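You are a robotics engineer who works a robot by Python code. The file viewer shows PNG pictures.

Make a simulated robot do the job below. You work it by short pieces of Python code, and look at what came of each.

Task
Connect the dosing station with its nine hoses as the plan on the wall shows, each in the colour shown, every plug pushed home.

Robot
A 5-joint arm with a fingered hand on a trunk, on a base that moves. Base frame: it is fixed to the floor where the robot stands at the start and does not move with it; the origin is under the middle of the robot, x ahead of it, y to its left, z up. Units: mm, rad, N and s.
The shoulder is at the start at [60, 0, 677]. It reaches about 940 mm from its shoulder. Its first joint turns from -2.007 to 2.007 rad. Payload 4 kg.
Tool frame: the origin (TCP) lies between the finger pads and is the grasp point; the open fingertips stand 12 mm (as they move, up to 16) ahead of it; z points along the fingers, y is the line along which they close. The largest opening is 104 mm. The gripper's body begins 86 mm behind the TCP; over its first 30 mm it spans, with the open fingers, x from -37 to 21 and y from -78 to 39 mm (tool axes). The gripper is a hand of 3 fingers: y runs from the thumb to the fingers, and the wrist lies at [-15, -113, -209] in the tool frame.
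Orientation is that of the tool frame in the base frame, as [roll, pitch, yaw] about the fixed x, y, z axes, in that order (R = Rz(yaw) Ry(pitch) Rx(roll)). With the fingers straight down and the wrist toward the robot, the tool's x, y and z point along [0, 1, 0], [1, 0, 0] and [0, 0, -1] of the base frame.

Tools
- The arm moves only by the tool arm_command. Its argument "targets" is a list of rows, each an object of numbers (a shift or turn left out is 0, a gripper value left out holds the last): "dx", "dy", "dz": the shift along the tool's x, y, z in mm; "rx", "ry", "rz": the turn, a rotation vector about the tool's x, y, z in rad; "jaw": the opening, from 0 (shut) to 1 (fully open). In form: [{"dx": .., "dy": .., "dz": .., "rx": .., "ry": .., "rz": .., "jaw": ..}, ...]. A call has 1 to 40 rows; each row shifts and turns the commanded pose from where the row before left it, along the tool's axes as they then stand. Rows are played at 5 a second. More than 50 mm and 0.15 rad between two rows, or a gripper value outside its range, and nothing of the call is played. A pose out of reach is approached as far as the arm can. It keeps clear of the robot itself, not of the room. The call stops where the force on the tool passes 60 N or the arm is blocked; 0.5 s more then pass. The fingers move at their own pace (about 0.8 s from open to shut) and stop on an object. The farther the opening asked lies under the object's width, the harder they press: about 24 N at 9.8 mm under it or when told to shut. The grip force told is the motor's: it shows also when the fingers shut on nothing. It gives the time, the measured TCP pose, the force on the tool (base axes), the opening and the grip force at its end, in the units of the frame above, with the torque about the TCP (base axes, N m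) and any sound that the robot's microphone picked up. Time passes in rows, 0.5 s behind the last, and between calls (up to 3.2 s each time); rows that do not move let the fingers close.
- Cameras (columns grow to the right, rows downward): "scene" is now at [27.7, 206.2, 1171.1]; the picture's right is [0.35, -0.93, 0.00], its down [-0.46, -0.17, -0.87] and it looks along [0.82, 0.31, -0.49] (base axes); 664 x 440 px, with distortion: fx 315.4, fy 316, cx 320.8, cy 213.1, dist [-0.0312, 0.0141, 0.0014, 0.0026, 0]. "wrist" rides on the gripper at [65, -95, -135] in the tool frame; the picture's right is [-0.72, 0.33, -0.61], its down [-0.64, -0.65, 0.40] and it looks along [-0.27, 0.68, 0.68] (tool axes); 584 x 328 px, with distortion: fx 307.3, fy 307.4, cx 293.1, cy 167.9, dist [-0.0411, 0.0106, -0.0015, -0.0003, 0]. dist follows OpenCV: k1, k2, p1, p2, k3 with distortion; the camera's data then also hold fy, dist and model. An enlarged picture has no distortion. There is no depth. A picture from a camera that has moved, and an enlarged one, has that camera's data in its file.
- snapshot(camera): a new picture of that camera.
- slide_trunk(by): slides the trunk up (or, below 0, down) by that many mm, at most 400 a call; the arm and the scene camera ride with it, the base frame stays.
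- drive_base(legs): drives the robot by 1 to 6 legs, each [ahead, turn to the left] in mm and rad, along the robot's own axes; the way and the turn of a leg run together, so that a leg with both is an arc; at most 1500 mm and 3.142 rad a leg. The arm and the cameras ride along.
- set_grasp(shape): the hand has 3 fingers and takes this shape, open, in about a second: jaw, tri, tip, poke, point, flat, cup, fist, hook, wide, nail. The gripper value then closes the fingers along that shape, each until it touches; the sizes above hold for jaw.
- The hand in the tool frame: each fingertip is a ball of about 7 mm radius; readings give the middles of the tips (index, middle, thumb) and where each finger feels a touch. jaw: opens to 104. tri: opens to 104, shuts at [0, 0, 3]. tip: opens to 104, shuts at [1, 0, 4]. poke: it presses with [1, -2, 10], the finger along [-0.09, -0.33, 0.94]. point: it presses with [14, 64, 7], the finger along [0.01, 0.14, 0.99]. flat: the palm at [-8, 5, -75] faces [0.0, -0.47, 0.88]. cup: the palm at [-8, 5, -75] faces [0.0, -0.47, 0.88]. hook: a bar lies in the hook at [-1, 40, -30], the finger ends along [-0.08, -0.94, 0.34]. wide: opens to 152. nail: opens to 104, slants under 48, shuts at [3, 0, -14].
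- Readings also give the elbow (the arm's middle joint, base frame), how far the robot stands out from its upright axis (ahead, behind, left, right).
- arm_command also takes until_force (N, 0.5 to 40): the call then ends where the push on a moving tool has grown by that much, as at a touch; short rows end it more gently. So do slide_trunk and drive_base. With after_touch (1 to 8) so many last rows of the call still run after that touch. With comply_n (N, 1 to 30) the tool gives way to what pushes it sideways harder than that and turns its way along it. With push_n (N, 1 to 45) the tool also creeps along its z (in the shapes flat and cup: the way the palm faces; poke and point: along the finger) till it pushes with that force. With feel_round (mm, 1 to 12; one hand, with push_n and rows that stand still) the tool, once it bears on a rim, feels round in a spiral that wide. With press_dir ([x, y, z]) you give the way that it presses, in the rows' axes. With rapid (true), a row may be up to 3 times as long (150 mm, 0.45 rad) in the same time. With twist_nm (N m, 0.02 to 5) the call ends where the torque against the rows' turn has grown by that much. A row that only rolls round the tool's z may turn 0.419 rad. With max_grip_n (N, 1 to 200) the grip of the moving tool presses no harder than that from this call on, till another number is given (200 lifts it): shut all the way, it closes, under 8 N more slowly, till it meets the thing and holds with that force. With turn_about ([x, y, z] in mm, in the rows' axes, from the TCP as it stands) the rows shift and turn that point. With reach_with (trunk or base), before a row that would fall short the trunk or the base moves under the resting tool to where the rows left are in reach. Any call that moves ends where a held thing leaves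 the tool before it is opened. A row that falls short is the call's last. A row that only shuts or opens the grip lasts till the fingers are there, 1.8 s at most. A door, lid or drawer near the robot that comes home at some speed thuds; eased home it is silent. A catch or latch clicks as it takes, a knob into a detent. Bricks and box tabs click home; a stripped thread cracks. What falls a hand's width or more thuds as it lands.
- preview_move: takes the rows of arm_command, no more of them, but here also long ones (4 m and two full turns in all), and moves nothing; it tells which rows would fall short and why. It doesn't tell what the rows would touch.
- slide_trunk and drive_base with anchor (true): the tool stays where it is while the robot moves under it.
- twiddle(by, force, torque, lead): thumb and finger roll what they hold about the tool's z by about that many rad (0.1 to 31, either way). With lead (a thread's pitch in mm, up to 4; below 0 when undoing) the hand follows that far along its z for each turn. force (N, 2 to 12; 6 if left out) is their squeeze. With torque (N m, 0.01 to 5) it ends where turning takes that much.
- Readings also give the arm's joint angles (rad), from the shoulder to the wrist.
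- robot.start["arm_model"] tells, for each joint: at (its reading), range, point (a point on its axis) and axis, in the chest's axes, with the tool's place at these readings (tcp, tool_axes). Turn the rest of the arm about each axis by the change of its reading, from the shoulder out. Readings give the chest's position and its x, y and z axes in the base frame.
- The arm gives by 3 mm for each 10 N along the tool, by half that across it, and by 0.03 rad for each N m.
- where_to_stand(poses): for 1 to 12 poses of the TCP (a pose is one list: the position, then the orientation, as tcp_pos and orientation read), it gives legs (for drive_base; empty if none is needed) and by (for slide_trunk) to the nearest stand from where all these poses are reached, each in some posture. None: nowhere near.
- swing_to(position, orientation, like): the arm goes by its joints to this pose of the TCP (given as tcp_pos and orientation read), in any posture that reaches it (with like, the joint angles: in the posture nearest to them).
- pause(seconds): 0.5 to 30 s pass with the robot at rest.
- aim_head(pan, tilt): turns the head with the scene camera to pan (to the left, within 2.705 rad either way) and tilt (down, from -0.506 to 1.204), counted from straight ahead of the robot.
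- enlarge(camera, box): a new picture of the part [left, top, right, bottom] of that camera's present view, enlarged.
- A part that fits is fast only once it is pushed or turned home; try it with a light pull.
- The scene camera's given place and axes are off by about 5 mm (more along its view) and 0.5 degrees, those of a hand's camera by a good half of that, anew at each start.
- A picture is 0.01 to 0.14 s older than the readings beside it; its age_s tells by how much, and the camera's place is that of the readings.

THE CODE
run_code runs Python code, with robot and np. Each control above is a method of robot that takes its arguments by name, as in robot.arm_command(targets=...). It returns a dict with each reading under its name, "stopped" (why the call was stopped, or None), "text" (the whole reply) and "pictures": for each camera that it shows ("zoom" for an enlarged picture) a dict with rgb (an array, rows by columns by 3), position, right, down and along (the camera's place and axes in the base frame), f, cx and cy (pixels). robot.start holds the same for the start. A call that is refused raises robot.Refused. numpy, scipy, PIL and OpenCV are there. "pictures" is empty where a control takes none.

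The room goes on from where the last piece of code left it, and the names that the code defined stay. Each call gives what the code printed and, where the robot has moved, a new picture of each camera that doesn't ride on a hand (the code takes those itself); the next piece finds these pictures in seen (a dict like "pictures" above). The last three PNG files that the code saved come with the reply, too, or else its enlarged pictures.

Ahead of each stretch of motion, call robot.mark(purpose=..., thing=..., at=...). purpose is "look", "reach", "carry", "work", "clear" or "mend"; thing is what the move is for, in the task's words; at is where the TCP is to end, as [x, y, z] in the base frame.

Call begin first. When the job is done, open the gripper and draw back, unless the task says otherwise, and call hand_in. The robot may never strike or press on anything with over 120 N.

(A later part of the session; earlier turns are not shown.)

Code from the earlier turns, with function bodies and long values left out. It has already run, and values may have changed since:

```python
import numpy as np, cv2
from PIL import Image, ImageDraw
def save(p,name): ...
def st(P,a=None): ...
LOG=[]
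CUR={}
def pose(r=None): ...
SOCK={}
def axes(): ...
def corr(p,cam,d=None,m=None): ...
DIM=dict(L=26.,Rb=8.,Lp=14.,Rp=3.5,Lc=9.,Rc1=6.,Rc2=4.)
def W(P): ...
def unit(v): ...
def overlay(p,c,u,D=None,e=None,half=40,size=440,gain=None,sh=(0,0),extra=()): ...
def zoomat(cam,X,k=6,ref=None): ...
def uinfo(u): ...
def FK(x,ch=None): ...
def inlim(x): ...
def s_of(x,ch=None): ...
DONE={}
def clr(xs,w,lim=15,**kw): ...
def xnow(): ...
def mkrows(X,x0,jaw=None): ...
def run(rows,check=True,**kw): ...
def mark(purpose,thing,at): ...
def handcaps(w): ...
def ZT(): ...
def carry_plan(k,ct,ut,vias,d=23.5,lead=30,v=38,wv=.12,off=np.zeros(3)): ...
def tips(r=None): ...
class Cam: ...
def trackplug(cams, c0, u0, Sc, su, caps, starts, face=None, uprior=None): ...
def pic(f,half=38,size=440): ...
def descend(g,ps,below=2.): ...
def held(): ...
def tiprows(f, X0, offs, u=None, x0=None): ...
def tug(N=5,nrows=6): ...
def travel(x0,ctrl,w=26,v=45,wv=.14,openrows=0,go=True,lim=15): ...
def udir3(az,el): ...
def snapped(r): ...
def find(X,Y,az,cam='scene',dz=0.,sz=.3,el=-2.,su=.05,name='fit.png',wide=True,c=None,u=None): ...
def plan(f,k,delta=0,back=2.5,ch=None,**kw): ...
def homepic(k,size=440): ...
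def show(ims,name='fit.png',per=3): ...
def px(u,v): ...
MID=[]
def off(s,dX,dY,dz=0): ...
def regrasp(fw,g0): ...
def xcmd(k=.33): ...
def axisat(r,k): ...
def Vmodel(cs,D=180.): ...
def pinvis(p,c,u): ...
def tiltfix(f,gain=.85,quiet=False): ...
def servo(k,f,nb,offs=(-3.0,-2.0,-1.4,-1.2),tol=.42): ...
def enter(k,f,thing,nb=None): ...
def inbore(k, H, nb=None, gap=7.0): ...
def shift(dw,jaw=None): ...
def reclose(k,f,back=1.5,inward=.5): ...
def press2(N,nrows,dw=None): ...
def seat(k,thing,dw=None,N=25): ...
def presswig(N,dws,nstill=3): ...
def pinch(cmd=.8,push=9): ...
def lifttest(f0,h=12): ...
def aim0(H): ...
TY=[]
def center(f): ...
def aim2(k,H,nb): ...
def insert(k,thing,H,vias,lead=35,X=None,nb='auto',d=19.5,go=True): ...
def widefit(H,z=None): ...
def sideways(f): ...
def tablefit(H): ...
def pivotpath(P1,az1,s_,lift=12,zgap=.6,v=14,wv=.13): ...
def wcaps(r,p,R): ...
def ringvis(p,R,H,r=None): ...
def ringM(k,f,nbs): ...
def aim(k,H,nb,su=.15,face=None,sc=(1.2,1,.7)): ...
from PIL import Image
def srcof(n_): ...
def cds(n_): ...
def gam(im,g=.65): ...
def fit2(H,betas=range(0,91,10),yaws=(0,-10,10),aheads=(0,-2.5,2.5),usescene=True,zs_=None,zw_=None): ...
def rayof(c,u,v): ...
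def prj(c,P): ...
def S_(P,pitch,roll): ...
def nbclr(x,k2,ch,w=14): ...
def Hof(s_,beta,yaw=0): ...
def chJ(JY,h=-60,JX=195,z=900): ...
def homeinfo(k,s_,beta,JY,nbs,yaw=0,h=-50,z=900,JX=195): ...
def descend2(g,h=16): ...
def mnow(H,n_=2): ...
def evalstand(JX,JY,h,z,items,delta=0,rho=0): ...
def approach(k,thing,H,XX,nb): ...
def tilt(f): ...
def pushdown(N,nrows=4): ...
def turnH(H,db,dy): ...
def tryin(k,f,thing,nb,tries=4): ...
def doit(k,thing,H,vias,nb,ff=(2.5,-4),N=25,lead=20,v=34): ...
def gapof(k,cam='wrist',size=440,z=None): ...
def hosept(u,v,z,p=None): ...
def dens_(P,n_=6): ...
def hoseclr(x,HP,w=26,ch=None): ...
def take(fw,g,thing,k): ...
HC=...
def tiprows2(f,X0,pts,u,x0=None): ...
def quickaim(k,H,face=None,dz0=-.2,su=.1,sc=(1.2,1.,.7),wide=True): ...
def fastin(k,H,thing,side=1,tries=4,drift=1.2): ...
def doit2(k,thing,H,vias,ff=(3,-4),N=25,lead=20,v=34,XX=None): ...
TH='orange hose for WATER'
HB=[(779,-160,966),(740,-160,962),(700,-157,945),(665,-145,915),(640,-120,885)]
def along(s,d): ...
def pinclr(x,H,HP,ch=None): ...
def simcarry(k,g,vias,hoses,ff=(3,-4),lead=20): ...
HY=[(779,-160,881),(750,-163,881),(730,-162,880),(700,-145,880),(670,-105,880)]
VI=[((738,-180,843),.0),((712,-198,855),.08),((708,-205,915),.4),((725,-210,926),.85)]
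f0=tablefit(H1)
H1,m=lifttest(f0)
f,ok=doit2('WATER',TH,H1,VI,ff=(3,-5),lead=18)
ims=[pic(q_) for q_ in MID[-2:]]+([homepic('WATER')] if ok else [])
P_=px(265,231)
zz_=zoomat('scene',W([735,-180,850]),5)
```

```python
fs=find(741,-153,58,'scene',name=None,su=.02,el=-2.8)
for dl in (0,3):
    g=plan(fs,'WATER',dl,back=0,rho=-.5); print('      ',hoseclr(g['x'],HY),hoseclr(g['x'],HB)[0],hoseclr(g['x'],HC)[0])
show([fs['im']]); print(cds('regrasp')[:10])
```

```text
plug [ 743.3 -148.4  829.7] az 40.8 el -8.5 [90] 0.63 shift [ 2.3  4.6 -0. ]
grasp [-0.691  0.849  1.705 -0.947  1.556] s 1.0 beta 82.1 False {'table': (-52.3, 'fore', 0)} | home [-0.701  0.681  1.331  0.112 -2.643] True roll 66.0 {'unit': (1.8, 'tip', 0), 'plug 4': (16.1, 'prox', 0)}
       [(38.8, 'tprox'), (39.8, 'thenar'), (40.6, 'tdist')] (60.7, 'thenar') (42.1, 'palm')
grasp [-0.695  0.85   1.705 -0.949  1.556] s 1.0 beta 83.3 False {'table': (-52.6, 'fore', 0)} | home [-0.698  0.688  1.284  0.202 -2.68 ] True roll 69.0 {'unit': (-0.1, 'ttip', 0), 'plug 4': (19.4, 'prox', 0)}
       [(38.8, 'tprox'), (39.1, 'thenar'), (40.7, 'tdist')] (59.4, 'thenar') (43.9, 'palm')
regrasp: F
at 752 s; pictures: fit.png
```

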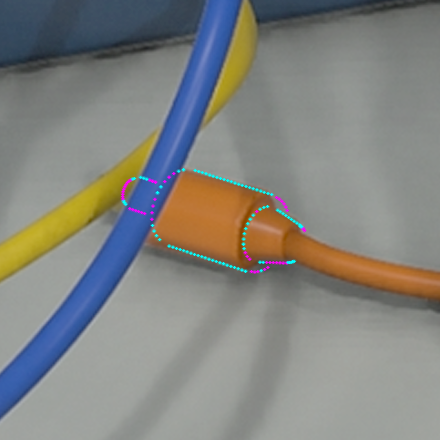

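```python
z_=robot.snapshot(camera='wrist'); Image.fromarray(gam(z_['pictures']['wrist']['rgb'],.7)).resize((1168,656)).save('c.png')
fw=find(741,-151,50,'wrist',name=None,su=.03,el=-2.8)
zs_=zoomat('scene',W([741,-151,830]),6); C_=Cam(corr(zs_,'scene')); best=[]
for az_ in (44,48,52,56,60):
    for dx_ in (-3,0,3):
        c_=W([741+dx_,-151,ZT()+8.4]); u_=udir3(az_,-2.8); ff=trackplug([C_],c_,u_,np.diag([1/6,1/6,1/.1]),.004,[],[(c_,u_)]); best.append((ff['inl'][0],az_,st(ff['c']).round(1),uinfo(ff['u']),ff))
best.sort(key=lambda a:-a[0]); print([b_[:4] for b_ in best[:5]]); ff=best[0][4]
show([fw['im'],overlay(C_.p,ff['c'],ff['u'],DIM,ff['E'][0],half=45,size=440)])
```

```text
plug [ 741.  -151.   829.7] az 50.0 el -2.8 [0] 0.0 shift [0. 0. 0.]
[(80, 56, array([ 740.6, -152.2,  829.7]), 'az 56.0 el -2.7'), (79, 48, array([ 741.5, -150.3,  829.7]), 'az 48.0 el -2.9'), (79, 52, array([ 741.3, -150.9,  829.7]), 'az 51.9 el -2.8'), (79, 56, array([ 740.6, -152.2,  829.7]), 'az 56.0 el -2.7'), (78, 44, array([ 742.2, -149.4,  829.7]), 'az 44.0 el -2.9')]
at 752 s; pictures: c.png, fit.png
```

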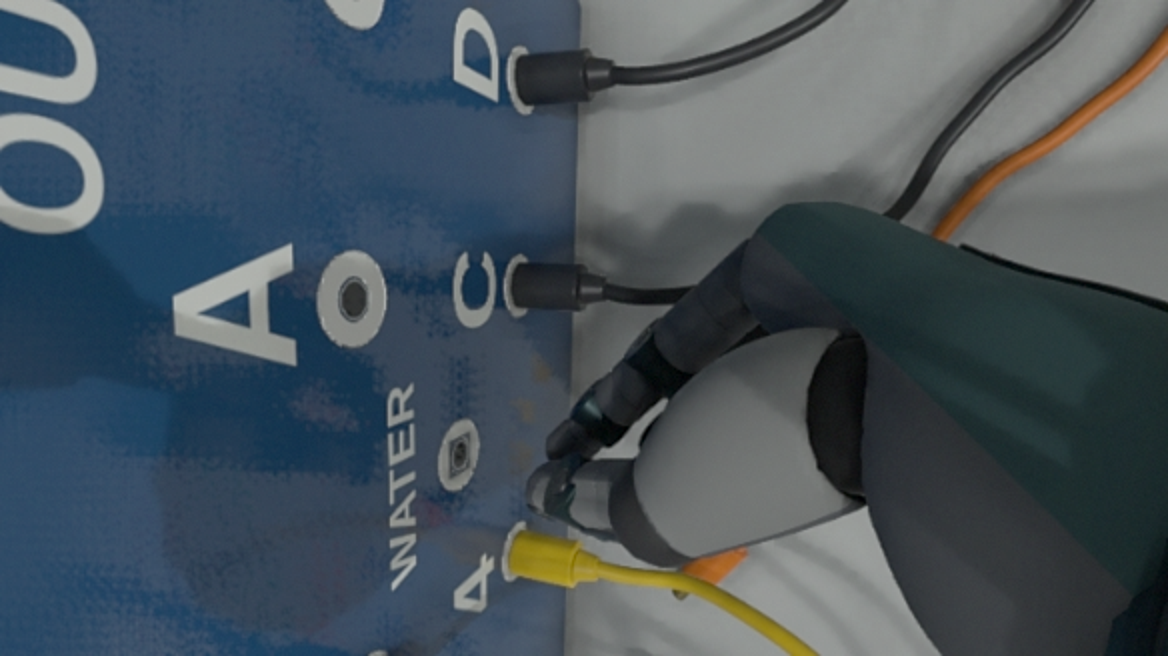

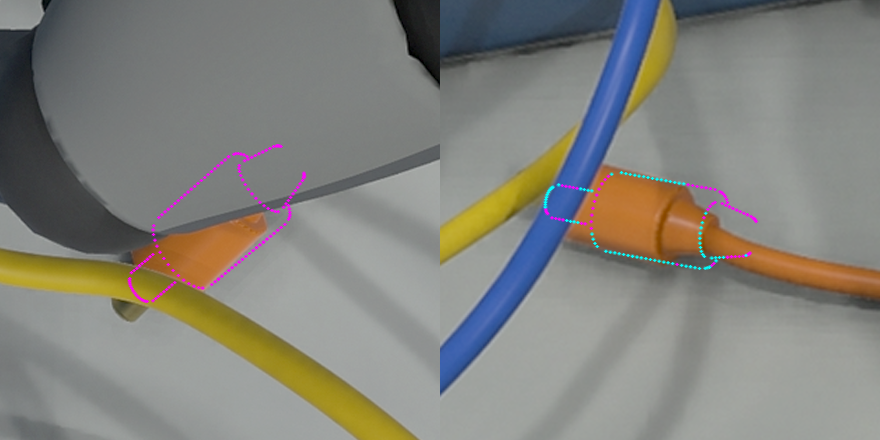

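```python
fs=dict(c=W([745.5,-146,ZT()+8.4]),u=udir3(49,-2.8))
g=plan(fs,'WATER',5,back=0,rho=-.5); sg=s_of(g['x'])
x0=xnow(); s0=s_of(x0)
ctrl=[s0,np.r_[W([730,-212,925]),s0[3:]+.25*(sg-s0)[3:]],np.r_[W([700,-205,880]),s0[3:]+.85*(sg-s0)[3:]],off(sg,-25,-32,17),off(sg,-8,-10,13),off(sg,-1.5,-2,12.5)]
X=travel(x0,ctrl,go=False)
print([hoseclr(x,HY)[0][0] for x in X],min(hoseclr(x,HB)[0] for x in X),min(hoseclr(x,HC)[0] for x in X))
mark('mend',TH+', left plug',sg[:3])
travel(x0,ctrl,lim=0,v=30)
fw=find(745.5,-146,49,'wrist',name=None)
for dl in (2,5): g=plan(fw,'WATER',dl,back=0,rho=-.5)
z_=robot.snapshot(camera='wrist'); Image.fromarray(gam(z_['pictures']['wrist']['rgb'],.7)).resize((1168,656)).save('c.png'); show([fw['im']])
```

```text
grasp [-0.696  0.675  1.525 -0.058  1.08 ] s 1.0 beta 50.7 True {'table': (-0.2, 'ttip', 0)} | home [-0.635  0.78   0.979  0.713  2.321] True roll 54.0 {'unit': (-1.0, 'ttip', 0), 'plug C': (8.9, 'prox', 0)}
rows 15 lim True {'table': (12.3, 'ttip', 14)}
[53.6, 52.9, 51.0, 48.2, 44.2, 39.6, 35.5, 31.7, 28.4, 25.5, 22.1, 19.4, 9.2, 1.6, -1.2] (16.9, 'thenar') (10.2, 'prox')
rows 15 lim True {}
t 755.1 stop None tcp [642.7, 398.2, 844.2] st [ 740.9 -150.8  844.2] ori [-3.132, -0.833, 1.688] F [-1.0, -0.5, -0.1] M [-0.01, 0.0, 0.02] w 27.8 gf 0.0 q [-0.693  0.651  1.527 -0.035  1.079] chest [156.0, -222.5, 899.3]
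plug [ 744.6 -145.9  829.7] az 51.8 el -2.3 [69] 0.87 shift [-0.9  0.1 -0. ]
grasp [-0.697  0.673  1.534 -0.071  1.088] s 1.0 beta 50.7 True {'table': (-0.2, 'ttip', 0)} | home [-0.635  0.779  0.979  0.712  2.322] True roll 54.0 {'unit': (-1.0, 'ttip', 0), 'plug C': (8.9, 'prox', 0)}
grasp [-0.697  0.68   1.466  0.063  0.995] s 1.0 beta 44.7 True {'table': (-0.0, 'ttip', 0)} | home [-0.63   0.839  0.836  0.867  2.212] True roll 50.0 {'unit': (-1.0, 'ttip', 0), 'plug C': (11.7, 'prox', 0)}
at 755 s; pictures: scene, c.png, fit.png
```

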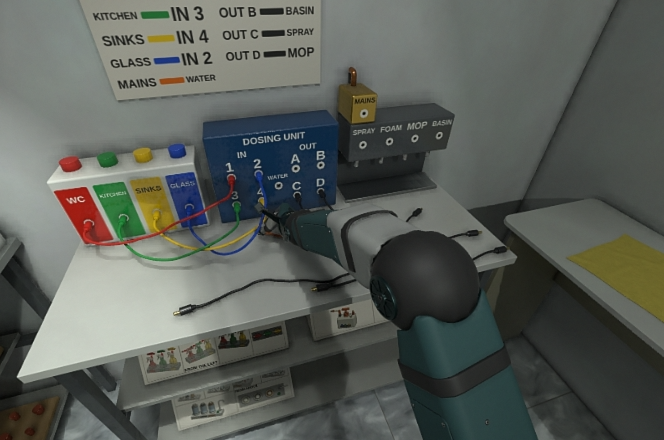

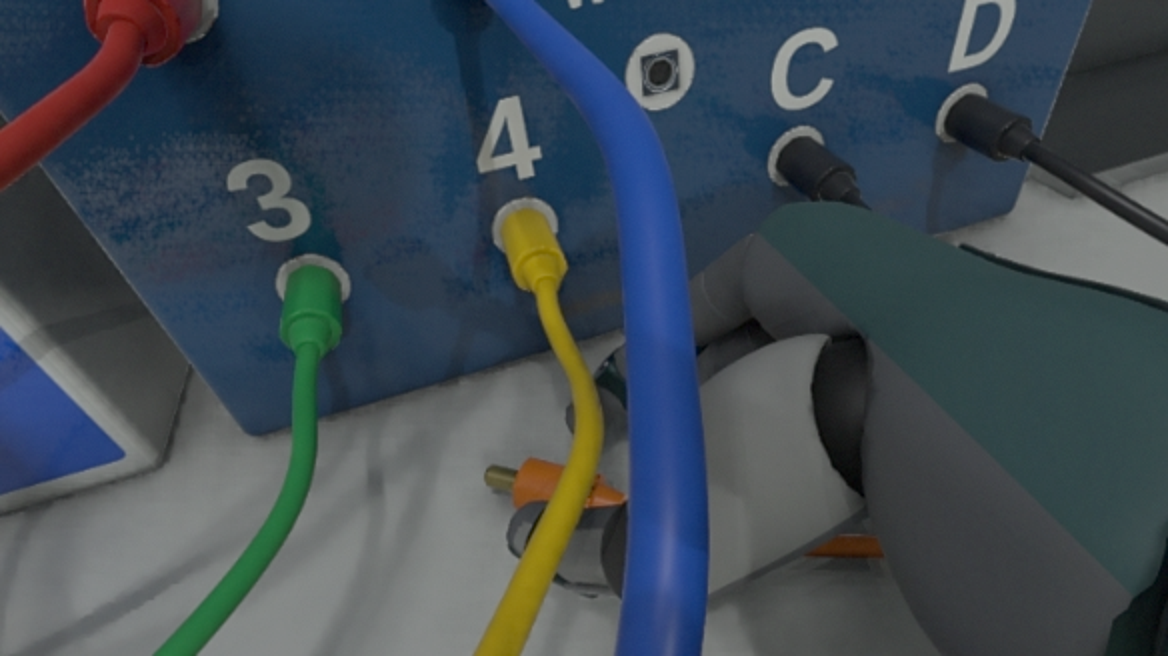

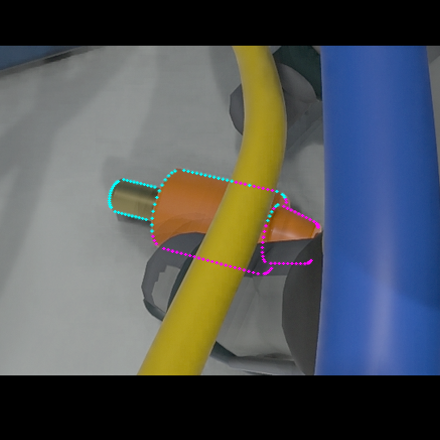

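```python
def pinch_g(G,push=3):
    p,R=pose(); dn=[float(v) for v in R.T@[0,0,-1]]
    r=run([dict(),dict(jaw=0.),dict()],check=False,push_n=push,press_dir=dn,max_grip_n=G); tips(); return r
def take2(fw,g,thing,k,G=14,N=11):
    g=regrasp(fw,g); mark('reach',thing,FK(g['x'])[0])
    descend(g,fw['pose']); pinch_g(G); pushdown(N,3)
    f0=tablefit(dict(ct=g['ct'],ut=g['ut']))
    mark('carry',thing,SOCK[k]-30*axes()[0])
    H1,m=lifttest(f0); return f0,H1,m
def press3(N,nrows,dw=None):
    p,R=pose(); d=[float(v) for v in R.T@axes()[0]]
    rows=(shift(dw) if dw is not None else [])+[dict() for _ in range(nrows)]
    r=run(rows,check=False,push_n=N,press_dir=d,max_grip_n=200); tips(); return r
def seat2(k,thing,dw=None,N=25):
    mark('work',thing,SOCK[k]-12*axes()[0])
    ok=snapped(press3(N,7,dw))
    if not ok and held(): ok=snapped(press3(N+2,4))
    if not ok: print('NO SNAP'); return False
    tug(4,6); mark('clear',thing,pose()[0]); run([dict(jaw=.25)],check=False); DONE[k]=thing; return True
def fastin(k,H,thing,side=1,tries=4,drift=.9,rot=4.):
    n,l,z=axes(); del MID[:]; f=quickaim(k,H); mark('work',thing,SOCK[k]-14*n)
    for i in range(tries):
        if not held() or f['frac']<.62 or f['ring']['n']<22: print('LOST OR BAD FIT'); return f,False
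        e=f['err']; ta=tilt(f); u=f['u']
        if ta>4: u=unit(u+(n-u)*min((ta-2.5)/ta,rot/ta))
        if ta>15 or np.hypot(*e[1:])>8:
            run(tiprows(f,f['ring']['X'],(min(e[0],-2.5),),u=unit(f['u']+(n-f['u'])*min(.6,8/ta))),check=False); f=quickaim(k,f); continue
        d=side; a=drift if i==0 else .5*drift; yc=.9*25*(u@l); zc=.6*25*(u@z)
        pts=[(-1.4,-d*(a+1.6),0),(1.1,-d*(a+1.5),0),(1.6,-d*(a+.6),0),(1.9,-d*(a-.3),0),(2.2,-d*(a-1.1),0),(3.6,.5*yc,.5*zc),(5,yc,zc),(6.8,yc,zc),(8.5,yc,zc)]
        if e[0]<-4.5 or np.hypot(*e[1:])>3.5: pts=[(-2.5,pts[0][1],0)]+pts
        r=run(tiprows2(f,f['ring']['X'],pts,u),check=False,until_force=4.5)
        if not held(): print('LOST'); return f,False
        f=quickaim(k,f,face=f['ring']['X'],sc=(1.3,1,.6),su=.1)
        if f['err'][0]>2.6 and f['frac']>.62: return f,True
    return f,False
def doit3(k,thing,H,vias,ff=(6,-6),N=25,lead=20,v=34):
    del TY[:]; center(H); Hf=turnH(H,*ff)
    x0,X=carry_plan(k,Hf['ct'],Hf['ut'],vias,d=17.5,lead=lead,v=v,wv=.14)
    assert min([v_[0] for v_ in clr(X[3:],14,20).values()]+[20])>2 and all(inlim(x) for x in X)
    mark('carry',thing,FK(X[-1])[0]); r=run(mkrows(X,x0),check=False)
    if not held(): print('LOST ON THE WAY'); return None,False
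    f,ok=fastin(k,Hf,thing,side=1 if H['ut'][0]>0 else -1)
    if ok:
        lat=f['ring']['X']-f['c']; lat-=(lat@axes()[0])*axes()[0]
        ok=seat2(k,thing,.8*lat if np.linalg.norm(lat)>1.2 else None,N=N)
    return f,ok
g=plan(fw,'WATER',6,back=0,rho=-.5)
VI=[((722,-172,843),.0),((703,-195,855),.08),((703,-205,915),.4),((725,-210,926),.85)]
f0,H1,m=take2(fw,g,TH,'WATER'); ims=[f0['im']]; ok=False; del MID[:]
if m<9:
    if H1['frac']<.6: H1=dict(H1,ct=f0['ct'],ut=f0['ut'])
    f,ok=doit3('WATER',TH,H1,VI,ff=(2,-4),lead=18)
    ims+=[pic(q_) for q_ in MID[-2:]]+([homepic('WATER')] if ok else [])
print(ok); show(ims,per=2)
```

```text
grasp [-0.698  0.684  1.444  0.101  0.966] s 1.0 beta 42.9 True {'table': (-0.0, 'ttip', 0), 'plug 4': (19.6, 'prox', 0)} | home [-0.628  0.862  0.784  0.917  2.183] True roll 49.0 {'unit': (-1.0, 'ttip', 0), 'plug C': (12.6, 'prox', 0)}
t 756.8 stop None tcp [642.8, 401.8, 831.0] st [ 743.4 -148.3  831. ] ori [-3.141, -0.713, 1.766] F [-0.6, -1.7, 1.9] M [-0.04, 0.07, 0.04] w 27.4 gf 3.4 q [-0.696  0.684  1.449  0.087  0.962] chest [155.9, -222.8, 899.4]
  > touch: [-, -, [-5.2, -22.6, 10.2]]
   at touch [ 0.5 -0.6 -1.9]
t 757.9 stop None tcp [642.4, 402.0, 830.6] st [ 743.3 -147.8  830.6] ori [-3.141, -0.713, 1.766] F [-2.1, -0.6, 2.6] M [0.03, 0.02, 0.02] w 13.9 gf 13.7 q [-0.698  0.684  1.449  0.087  0.962] chest [155.8, -222.7, 899.3]
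  > mean force: [-0.65, -0.43, 2.74]
  > touch: [[0.7, 7.1, 3.8], -, [-1.1, -11.6, 5.9]]
   tips [1.5, 11.5, 3.5] [1.5, -16.8, 3.2] mid [-9.0, -3.3, -47.4]
t 759.1 stop None tcp [640.0, 402.6, 830.6] st [ 741.9 -145.8  830.6] ori [3.135, -0.717, 1.771] F [0.9, -0.2, 11.2] M [0.04, -0.01, 0.06] w 14.1 gf 14.2 q [-0.698  0.688  1.452  0.075  0.963] chest [154.6, -223.0, 898.1]
  > mean force: [0.34, -0.48, 8.24]
  > touch: [[-1.1, 9.0, 5.9], -, [0.1, -10.9, 5.8]]
   tips [0.7, 12.2, 2.5] [2.0, -13.8, 2.8] mid [-9.2, -1.2, -58.0]
plug [ 743.7 -145.7  829.7] az 53.5 el -2.5 [68] 0.86 shift [ 0.5 -2.   0. ]
   ct [ 1.4 -1.4  1.8] beta 43.3 yaw 4.3 ahead 0.4 outward -1.83
t 760.0 stop None tcp [642.6, 403.7, 839.3] st [ 744.6 -146.7  839.3] ori [-3.134, -0.712, 1.76] F [0.3, -1.0, -0.4] M [-0.02, 0.03, -0.04] w 11.6 gf 6.3 q [-0.698  0.677  1.435  0.112  0.965] chest [155.1, -222.3, 898.5]
  > touch: [[-0.4, 6.9, 5.1], -, [-0.4, -9.2, 3.0]]
in hand [ 1.02 -2.15  1.74] beta 42.5 yaw 2.4 az 55.4 el -1.9 inl [80] 0.99
   pin 10.42 (q 0.38 0.20) cos fit 0.269 by pin 0.286
   m [ 2.6 -0.7] axis-tp -1.64 gf 6.3
rows 15 lim True path {'table': (7.0, 'ttip', 0), 'plug 4': (19.5, 'prox', 0), 'unit': (19.9, 'ttip', 14), 'plug C': (18.0, 'prox', 14)} pin gap 4.3 home {'unit': (2.4, 'ttip', 0), 'plug C': (11.1, 'prox', 0)} roll 51.0 q [-0.63   0.831  0.851  0.871  2.237]
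t 764.0 stop stopped in row 15: the held thing left the tool; the commanded pose is now the measured one tcp [711.8, 380.6, 922.0] st [ 779.1 -211.   922. ] ori [-2.102, -0.452, 0.088] F [0.0, -0.6, -0.1] M [-0.01, 0.02, 0.01] w 0.2 gf 3.5 q [-0.634  0.745  0.998  0.806  2.238] chest [155.1, -222.4, 898.5]
  > heard: thud
  > stopped in row 15: the held thing left the tool; the commanded pose is now the measured one
LOST ON THE WAY
False
at 764 s; pictures: scene, fit.png
```

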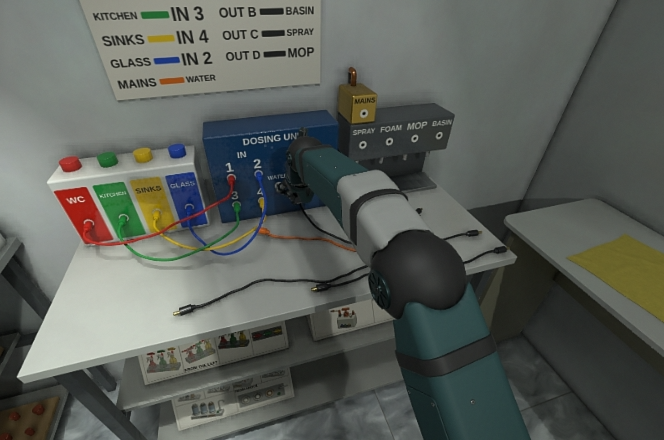

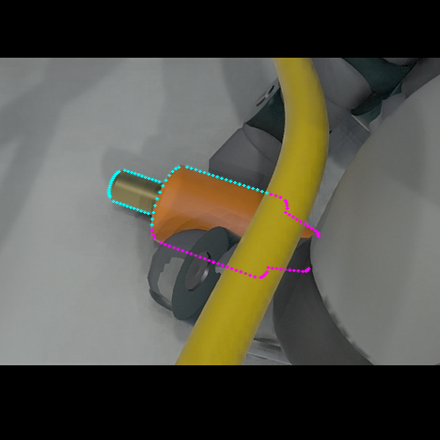

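```python
p,R=pose()
zs_=zoomat('scene',p+W([0,-25,-5]),6); cs=corr(zs_,'scene'); im=Image.fromarray(gam(zs_['rgb'],.6)).resize((1328,882),Image.BICUBIC); dr=ImageDraw.Draw(im)
for n_,a_,b_,r_ in handcaps(0):
    if n_ in('cam','brk','wrist','palm'): continue
    for q_ in (a_,b_):
        P_=p+R@q_; uv=2*prj(cs,P_); rr=2*r_*cs['f']/((P_-cs['position'])@cs['along']); dr.ellipse([uv[0]-rr,uv[1]-rr,uv[0]+rr,uv[1]+rr],outline='cyan')
for d_ in (0,24,34):
    uv=2*prj(cs,SOCK['C']-d_*axes()[0]); dr.ellipse([uv[0]-4,uv[1]-4,uv[0]+4,uv[1]+4],fill='red')
im.save('a.png')
for n_,a_,b_,r_ in handcaps(14): print(n_,st(p+R@a_).round(),st(p+R@b_).round(),r_)
z_=robot.snapshot(camera='wrist'); Image.fromarray(gam(z_['pictures']['wrist']['rgb'],.6)).resize((1168,656)).save('c.png')
print(LOG[-1]['text'])
```

```text
tip [ 782. -218.  910.] [ 782. -218.  910.] 7.0
dist [ 777. -225.  911.] [ 772. -232.  911.] 7.8
mid [ 772. -232.  911.] [ 760. -253.  908.] 8.5
prox [ 760. -253.  908.] [ 738. -272.  934.] 9.5
m1 [ 726. -263.  927.] [ 752. -238.  914.] 9.5
m2 [ 752. -238.  914.] [ 754. -221.  930.] 8.5
ttip [ 782. -201.  931.] [ 782. -201.  931.] 9.3
tdist [ 774. -201.  942.] [ 766. -201.  954.] 9.5
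tprox [ 766. -201.  954.] [ 745. -214.  971.] 11.0
thenar [ 741. -217.  974.] [ 716. -238.  990.] 18.0
palm [ 718. -264.  949.] [ 693. -250.  994.] 26.0
wrist [ 667. -240. 1032.] [ 623. -244. 1098.] 48.0
cam [ 729. -261. 1092.] [ 729. -261. 1092.] 17.0
brk [ 724. -258. 1089.] [ 685. -247. 1063.] 8.0
t: 764.0
tcp_pos: [711.8, 380.6, 922.0]
orientation: [-2.102, -0.452, 0.088]
force: [0.0, -0.6, -0.1]
wrist_torque: [-0.01, 0.02, 0.01]
width: 0.2
gripper_force: 3.5
shape: tip
fingertips: [[1.3, 6.0, 4.1], [-9.2, -3.6, -47.1], [0.3, -8.7, 2.8]]
joint angles: [-0.634, 0.745, 0.0, 0.998, 0.0, 0.806, 2.238]
elbow: [385.0, -17.5, 1124.4]
joints allow a turn about the tool's z of: [0.0, 0.0]
trunk travel left (down, up): [-412.0, 578.0]
robot x, y, heading: [156.5, -224.8, 0.215]
stands out: [685.0, 286.0, 491.0, 326.0]
chest position: [155.1, -222.4, 898.5]
chest axes: [[0.9775, 0.211, -0.0001], [-0.211, 0.9775, -0.0002], [0.0, 0.0002, 1.0]]
head pan, tilt: [0.255, 0.653]
heard: thud
stopped in row 15: the held thing left the tool; the commanded pose is now the measured one
at 764 s; pictures: a.png, c.png
```

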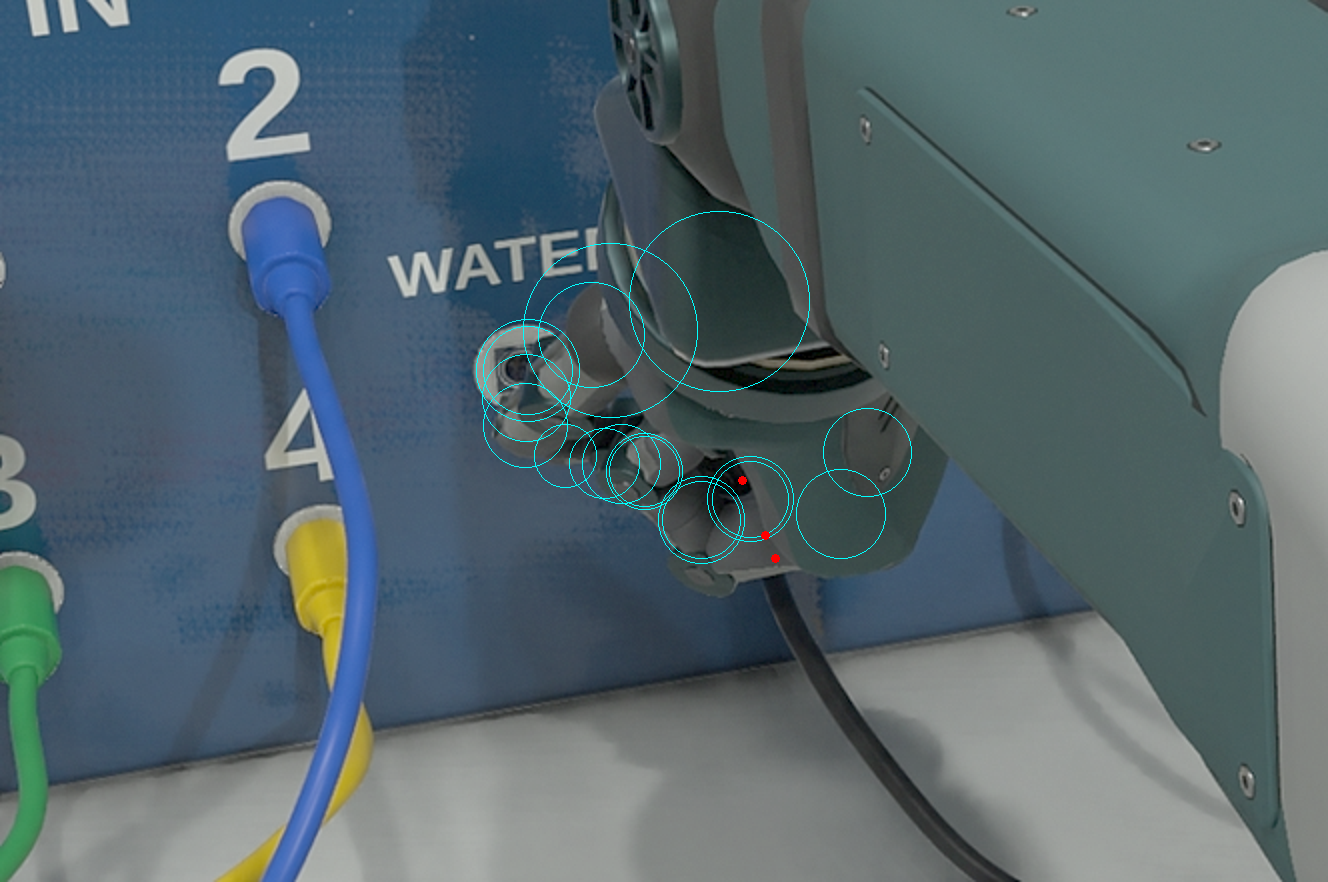

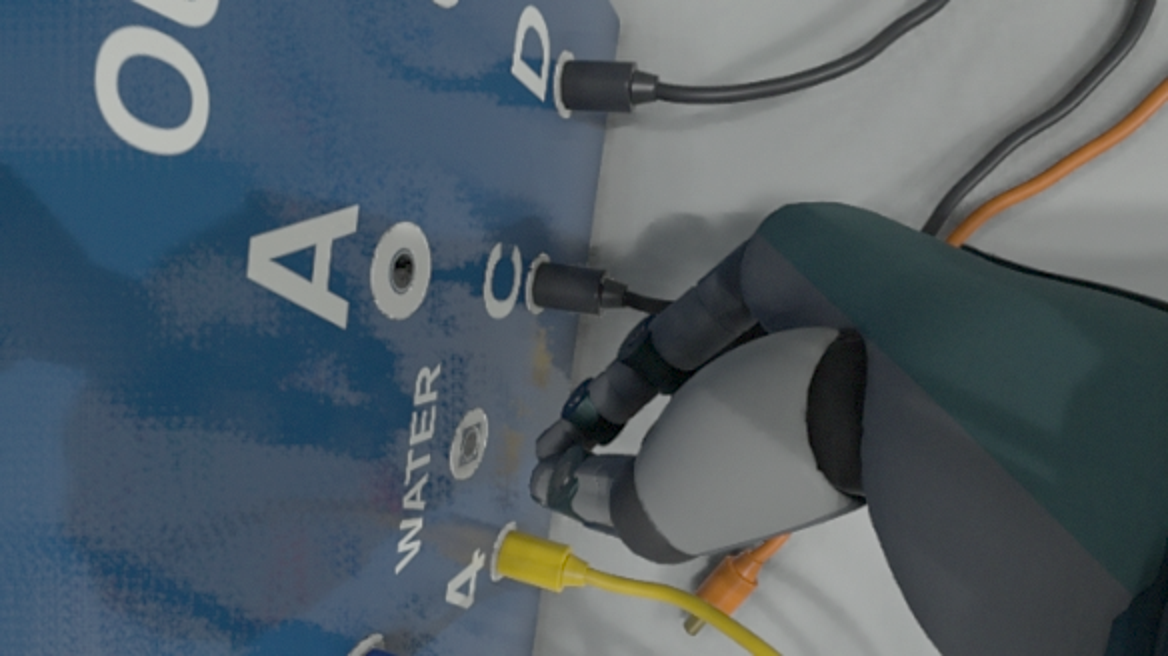

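```python
for n in ['take','take2','doit3','doit2','quickaim','fastin','seat','seat2','plan','hover','leave','travel']:
    try:
        print('-----',n); print(srcof(n))
    except Exception as e:
        print(n,'ERR',e)
```

```text
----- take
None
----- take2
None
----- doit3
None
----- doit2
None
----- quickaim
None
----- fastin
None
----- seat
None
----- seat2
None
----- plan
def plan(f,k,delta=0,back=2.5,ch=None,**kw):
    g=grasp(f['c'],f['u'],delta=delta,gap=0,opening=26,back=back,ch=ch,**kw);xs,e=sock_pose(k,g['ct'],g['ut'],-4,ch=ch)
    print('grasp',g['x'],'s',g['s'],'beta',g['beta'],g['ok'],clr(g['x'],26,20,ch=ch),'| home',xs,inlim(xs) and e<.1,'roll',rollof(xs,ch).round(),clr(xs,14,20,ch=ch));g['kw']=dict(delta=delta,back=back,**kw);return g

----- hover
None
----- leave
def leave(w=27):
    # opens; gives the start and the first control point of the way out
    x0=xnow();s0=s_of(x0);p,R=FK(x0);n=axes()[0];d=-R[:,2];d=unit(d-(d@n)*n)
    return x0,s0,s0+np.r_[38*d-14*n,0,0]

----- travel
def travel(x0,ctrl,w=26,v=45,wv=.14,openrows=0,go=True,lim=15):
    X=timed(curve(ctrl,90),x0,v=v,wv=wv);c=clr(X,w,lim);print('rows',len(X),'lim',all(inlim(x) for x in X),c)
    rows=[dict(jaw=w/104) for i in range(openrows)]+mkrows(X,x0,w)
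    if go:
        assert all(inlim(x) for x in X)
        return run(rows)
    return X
at 764 s; pictures: none, as the robot has not moved
```

```python
import inspect
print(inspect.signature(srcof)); 
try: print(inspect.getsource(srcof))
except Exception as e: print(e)
for n in ['take','take2','doit3','doit2','quickaim','fastin','seat','seat2','hover']:
    try:
        print('-----',n); r=cds(n); print(r)
    except Exception as e:
        print(n,'ERR',e)
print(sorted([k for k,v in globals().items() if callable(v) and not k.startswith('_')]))
```

```text
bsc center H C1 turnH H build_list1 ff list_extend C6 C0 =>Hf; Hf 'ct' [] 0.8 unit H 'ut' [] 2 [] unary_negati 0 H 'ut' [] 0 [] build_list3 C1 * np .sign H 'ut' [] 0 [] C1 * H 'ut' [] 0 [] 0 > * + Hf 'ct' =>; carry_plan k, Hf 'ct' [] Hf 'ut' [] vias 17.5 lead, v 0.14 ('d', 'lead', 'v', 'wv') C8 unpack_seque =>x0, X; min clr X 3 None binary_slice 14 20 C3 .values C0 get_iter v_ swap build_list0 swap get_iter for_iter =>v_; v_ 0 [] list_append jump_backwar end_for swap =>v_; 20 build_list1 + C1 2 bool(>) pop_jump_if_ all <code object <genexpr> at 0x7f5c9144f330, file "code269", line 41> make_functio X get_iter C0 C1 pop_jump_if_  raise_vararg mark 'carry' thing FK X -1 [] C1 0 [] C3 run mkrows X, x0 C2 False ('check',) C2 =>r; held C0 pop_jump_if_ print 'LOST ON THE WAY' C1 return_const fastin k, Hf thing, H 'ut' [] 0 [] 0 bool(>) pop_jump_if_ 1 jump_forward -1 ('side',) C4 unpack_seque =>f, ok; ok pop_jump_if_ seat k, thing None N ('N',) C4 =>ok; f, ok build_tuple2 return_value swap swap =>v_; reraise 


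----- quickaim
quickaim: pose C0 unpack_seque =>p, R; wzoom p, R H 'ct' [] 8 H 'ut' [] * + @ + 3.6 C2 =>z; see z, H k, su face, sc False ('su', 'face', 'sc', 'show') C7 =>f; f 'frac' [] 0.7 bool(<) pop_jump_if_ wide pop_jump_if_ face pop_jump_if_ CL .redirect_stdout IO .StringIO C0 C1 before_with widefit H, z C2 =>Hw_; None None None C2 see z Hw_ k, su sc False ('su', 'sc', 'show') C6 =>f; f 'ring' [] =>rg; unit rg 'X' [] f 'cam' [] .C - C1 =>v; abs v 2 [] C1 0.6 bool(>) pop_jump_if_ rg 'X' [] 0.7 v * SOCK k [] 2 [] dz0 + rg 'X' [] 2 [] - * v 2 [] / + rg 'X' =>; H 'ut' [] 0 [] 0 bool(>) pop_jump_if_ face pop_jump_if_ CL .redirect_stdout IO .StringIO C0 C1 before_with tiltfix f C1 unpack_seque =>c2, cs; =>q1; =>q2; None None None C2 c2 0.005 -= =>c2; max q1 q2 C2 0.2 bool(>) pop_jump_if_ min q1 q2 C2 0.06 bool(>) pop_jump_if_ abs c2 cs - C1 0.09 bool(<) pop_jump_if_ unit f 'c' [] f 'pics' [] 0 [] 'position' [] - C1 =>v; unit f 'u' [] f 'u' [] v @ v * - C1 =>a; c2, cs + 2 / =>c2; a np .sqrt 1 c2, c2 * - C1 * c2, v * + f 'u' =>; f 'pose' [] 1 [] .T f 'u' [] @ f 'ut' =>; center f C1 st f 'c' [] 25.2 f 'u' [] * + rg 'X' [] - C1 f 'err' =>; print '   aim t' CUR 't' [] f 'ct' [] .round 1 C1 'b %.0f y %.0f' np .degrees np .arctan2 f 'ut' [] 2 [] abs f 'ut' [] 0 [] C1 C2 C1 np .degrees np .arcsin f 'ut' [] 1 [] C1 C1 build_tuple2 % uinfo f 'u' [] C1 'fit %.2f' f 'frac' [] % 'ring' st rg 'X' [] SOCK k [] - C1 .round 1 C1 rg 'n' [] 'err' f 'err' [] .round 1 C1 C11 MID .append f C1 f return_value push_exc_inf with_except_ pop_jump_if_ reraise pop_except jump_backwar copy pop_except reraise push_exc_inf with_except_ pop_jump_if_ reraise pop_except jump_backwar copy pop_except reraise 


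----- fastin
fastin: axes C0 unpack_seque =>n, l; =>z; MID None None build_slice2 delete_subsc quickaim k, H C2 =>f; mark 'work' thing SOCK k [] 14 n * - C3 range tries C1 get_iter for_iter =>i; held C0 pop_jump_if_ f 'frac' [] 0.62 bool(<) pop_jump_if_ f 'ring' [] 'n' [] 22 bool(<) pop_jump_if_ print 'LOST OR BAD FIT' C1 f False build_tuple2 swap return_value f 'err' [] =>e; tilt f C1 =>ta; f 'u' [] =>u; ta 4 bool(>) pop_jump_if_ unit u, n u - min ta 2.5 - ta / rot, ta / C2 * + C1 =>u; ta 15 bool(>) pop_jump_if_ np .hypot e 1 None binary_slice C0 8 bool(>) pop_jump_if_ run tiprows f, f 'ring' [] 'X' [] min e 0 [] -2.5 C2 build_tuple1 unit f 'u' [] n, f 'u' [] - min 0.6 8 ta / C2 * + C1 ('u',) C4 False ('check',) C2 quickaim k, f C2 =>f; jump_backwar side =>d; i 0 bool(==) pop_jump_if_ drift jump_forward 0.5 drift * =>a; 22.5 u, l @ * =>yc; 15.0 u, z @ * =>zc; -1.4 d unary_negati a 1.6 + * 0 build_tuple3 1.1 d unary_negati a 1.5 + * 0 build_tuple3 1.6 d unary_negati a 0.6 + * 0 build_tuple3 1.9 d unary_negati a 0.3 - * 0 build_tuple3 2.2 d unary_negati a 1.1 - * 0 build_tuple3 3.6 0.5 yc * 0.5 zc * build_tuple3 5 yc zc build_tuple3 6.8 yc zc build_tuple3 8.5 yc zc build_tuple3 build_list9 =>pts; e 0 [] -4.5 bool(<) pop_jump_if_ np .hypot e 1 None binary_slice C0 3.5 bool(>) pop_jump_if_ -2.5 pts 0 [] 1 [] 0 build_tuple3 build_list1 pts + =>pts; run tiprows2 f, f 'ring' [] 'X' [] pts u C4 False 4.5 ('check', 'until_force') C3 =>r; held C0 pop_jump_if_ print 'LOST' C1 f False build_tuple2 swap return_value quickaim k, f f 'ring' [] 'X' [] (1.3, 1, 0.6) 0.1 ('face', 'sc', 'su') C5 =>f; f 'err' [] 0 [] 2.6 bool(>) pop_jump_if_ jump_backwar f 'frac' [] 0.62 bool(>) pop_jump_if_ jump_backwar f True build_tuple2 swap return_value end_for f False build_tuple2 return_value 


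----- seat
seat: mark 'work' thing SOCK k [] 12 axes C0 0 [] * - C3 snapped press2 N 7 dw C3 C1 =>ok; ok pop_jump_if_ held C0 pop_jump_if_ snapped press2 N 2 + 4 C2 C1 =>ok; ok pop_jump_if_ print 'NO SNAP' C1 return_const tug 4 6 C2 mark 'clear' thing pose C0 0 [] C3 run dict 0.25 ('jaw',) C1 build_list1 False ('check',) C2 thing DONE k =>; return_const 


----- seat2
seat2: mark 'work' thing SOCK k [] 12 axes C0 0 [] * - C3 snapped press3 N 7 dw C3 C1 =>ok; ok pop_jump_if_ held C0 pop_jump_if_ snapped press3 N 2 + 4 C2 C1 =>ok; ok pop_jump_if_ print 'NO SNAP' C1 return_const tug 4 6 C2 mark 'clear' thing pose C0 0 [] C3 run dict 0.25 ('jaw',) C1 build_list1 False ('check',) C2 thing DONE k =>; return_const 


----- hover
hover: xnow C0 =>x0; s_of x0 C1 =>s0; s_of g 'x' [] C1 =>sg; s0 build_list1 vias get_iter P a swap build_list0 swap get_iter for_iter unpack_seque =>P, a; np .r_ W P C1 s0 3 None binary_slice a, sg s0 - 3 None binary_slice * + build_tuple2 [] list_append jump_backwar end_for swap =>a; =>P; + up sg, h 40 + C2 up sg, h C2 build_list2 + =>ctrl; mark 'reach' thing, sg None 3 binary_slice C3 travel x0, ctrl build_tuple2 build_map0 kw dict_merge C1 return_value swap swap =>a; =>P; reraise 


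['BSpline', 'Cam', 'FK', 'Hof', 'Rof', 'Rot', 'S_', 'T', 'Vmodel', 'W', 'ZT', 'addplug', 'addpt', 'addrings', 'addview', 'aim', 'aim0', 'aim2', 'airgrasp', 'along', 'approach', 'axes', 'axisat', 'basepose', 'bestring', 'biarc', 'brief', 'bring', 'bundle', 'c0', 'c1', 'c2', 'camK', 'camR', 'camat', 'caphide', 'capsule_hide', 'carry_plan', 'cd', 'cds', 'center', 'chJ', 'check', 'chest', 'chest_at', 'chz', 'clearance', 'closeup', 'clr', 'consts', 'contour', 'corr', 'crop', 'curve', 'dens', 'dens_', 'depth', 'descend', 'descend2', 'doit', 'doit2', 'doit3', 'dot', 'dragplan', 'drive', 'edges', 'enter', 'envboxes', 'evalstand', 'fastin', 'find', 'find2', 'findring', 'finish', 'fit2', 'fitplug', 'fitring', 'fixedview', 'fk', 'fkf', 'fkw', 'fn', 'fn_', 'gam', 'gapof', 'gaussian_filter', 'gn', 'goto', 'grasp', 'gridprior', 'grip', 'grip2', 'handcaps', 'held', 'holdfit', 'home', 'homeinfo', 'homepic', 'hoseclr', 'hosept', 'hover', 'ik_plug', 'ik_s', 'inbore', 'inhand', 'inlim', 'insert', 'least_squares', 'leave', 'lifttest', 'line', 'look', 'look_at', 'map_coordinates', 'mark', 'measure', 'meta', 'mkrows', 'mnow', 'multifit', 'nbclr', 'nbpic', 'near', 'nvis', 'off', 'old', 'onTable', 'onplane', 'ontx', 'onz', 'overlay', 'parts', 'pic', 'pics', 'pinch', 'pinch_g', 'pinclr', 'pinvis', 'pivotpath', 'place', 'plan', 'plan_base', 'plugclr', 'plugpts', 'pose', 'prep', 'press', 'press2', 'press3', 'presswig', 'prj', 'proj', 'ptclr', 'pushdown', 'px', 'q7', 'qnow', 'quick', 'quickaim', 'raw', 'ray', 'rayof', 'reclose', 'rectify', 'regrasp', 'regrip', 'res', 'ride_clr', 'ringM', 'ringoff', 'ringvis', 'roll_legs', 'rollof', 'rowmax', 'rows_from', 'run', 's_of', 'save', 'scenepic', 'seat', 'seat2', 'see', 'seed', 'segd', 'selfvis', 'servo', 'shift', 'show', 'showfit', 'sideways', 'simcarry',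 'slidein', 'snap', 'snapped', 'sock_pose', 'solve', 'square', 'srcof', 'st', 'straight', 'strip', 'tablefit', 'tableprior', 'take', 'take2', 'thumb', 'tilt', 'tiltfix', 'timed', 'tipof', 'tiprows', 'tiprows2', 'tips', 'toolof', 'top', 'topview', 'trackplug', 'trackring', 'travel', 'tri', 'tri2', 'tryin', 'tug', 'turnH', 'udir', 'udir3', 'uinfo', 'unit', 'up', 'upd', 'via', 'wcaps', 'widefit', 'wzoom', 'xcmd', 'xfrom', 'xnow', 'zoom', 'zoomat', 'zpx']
at 764 s; pictures: none, as the robot has not moved
```

```python
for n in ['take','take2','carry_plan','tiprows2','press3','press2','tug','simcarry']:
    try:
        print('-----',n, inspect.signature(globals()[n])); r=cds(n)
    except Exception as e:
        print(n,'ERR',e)
```

```text
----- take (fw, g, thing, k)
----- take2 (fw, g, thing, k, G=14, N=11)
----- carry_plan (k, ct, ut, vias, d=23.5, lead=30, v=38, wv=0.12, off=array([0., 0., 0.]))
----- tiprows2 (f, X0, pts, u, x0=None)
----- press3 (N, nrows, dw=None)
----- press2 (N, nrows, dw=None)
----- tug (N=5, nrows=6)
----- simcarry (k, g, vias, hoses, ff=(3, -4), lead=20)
at 764 s; pictures: none, as the robot has not moved
```

```python
a=robot.snapshot(camera='scene'); b=robot.snapshot(camera='wrist')
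from PIL import Image
Image.fromarray(a['pictures']['scene']['rgb']).resize((1328,880),Image.LANCZOS).save('/tmp/s.png')
Image.fromarray(b['pictures']['wrist']['rgb']).resize((1168,656),Image.LANCZOS).save('/tmp/w.png')
print(a['text'][:1500])
```

```text
taken
at 764 s; pictures: s.png, w.png
```

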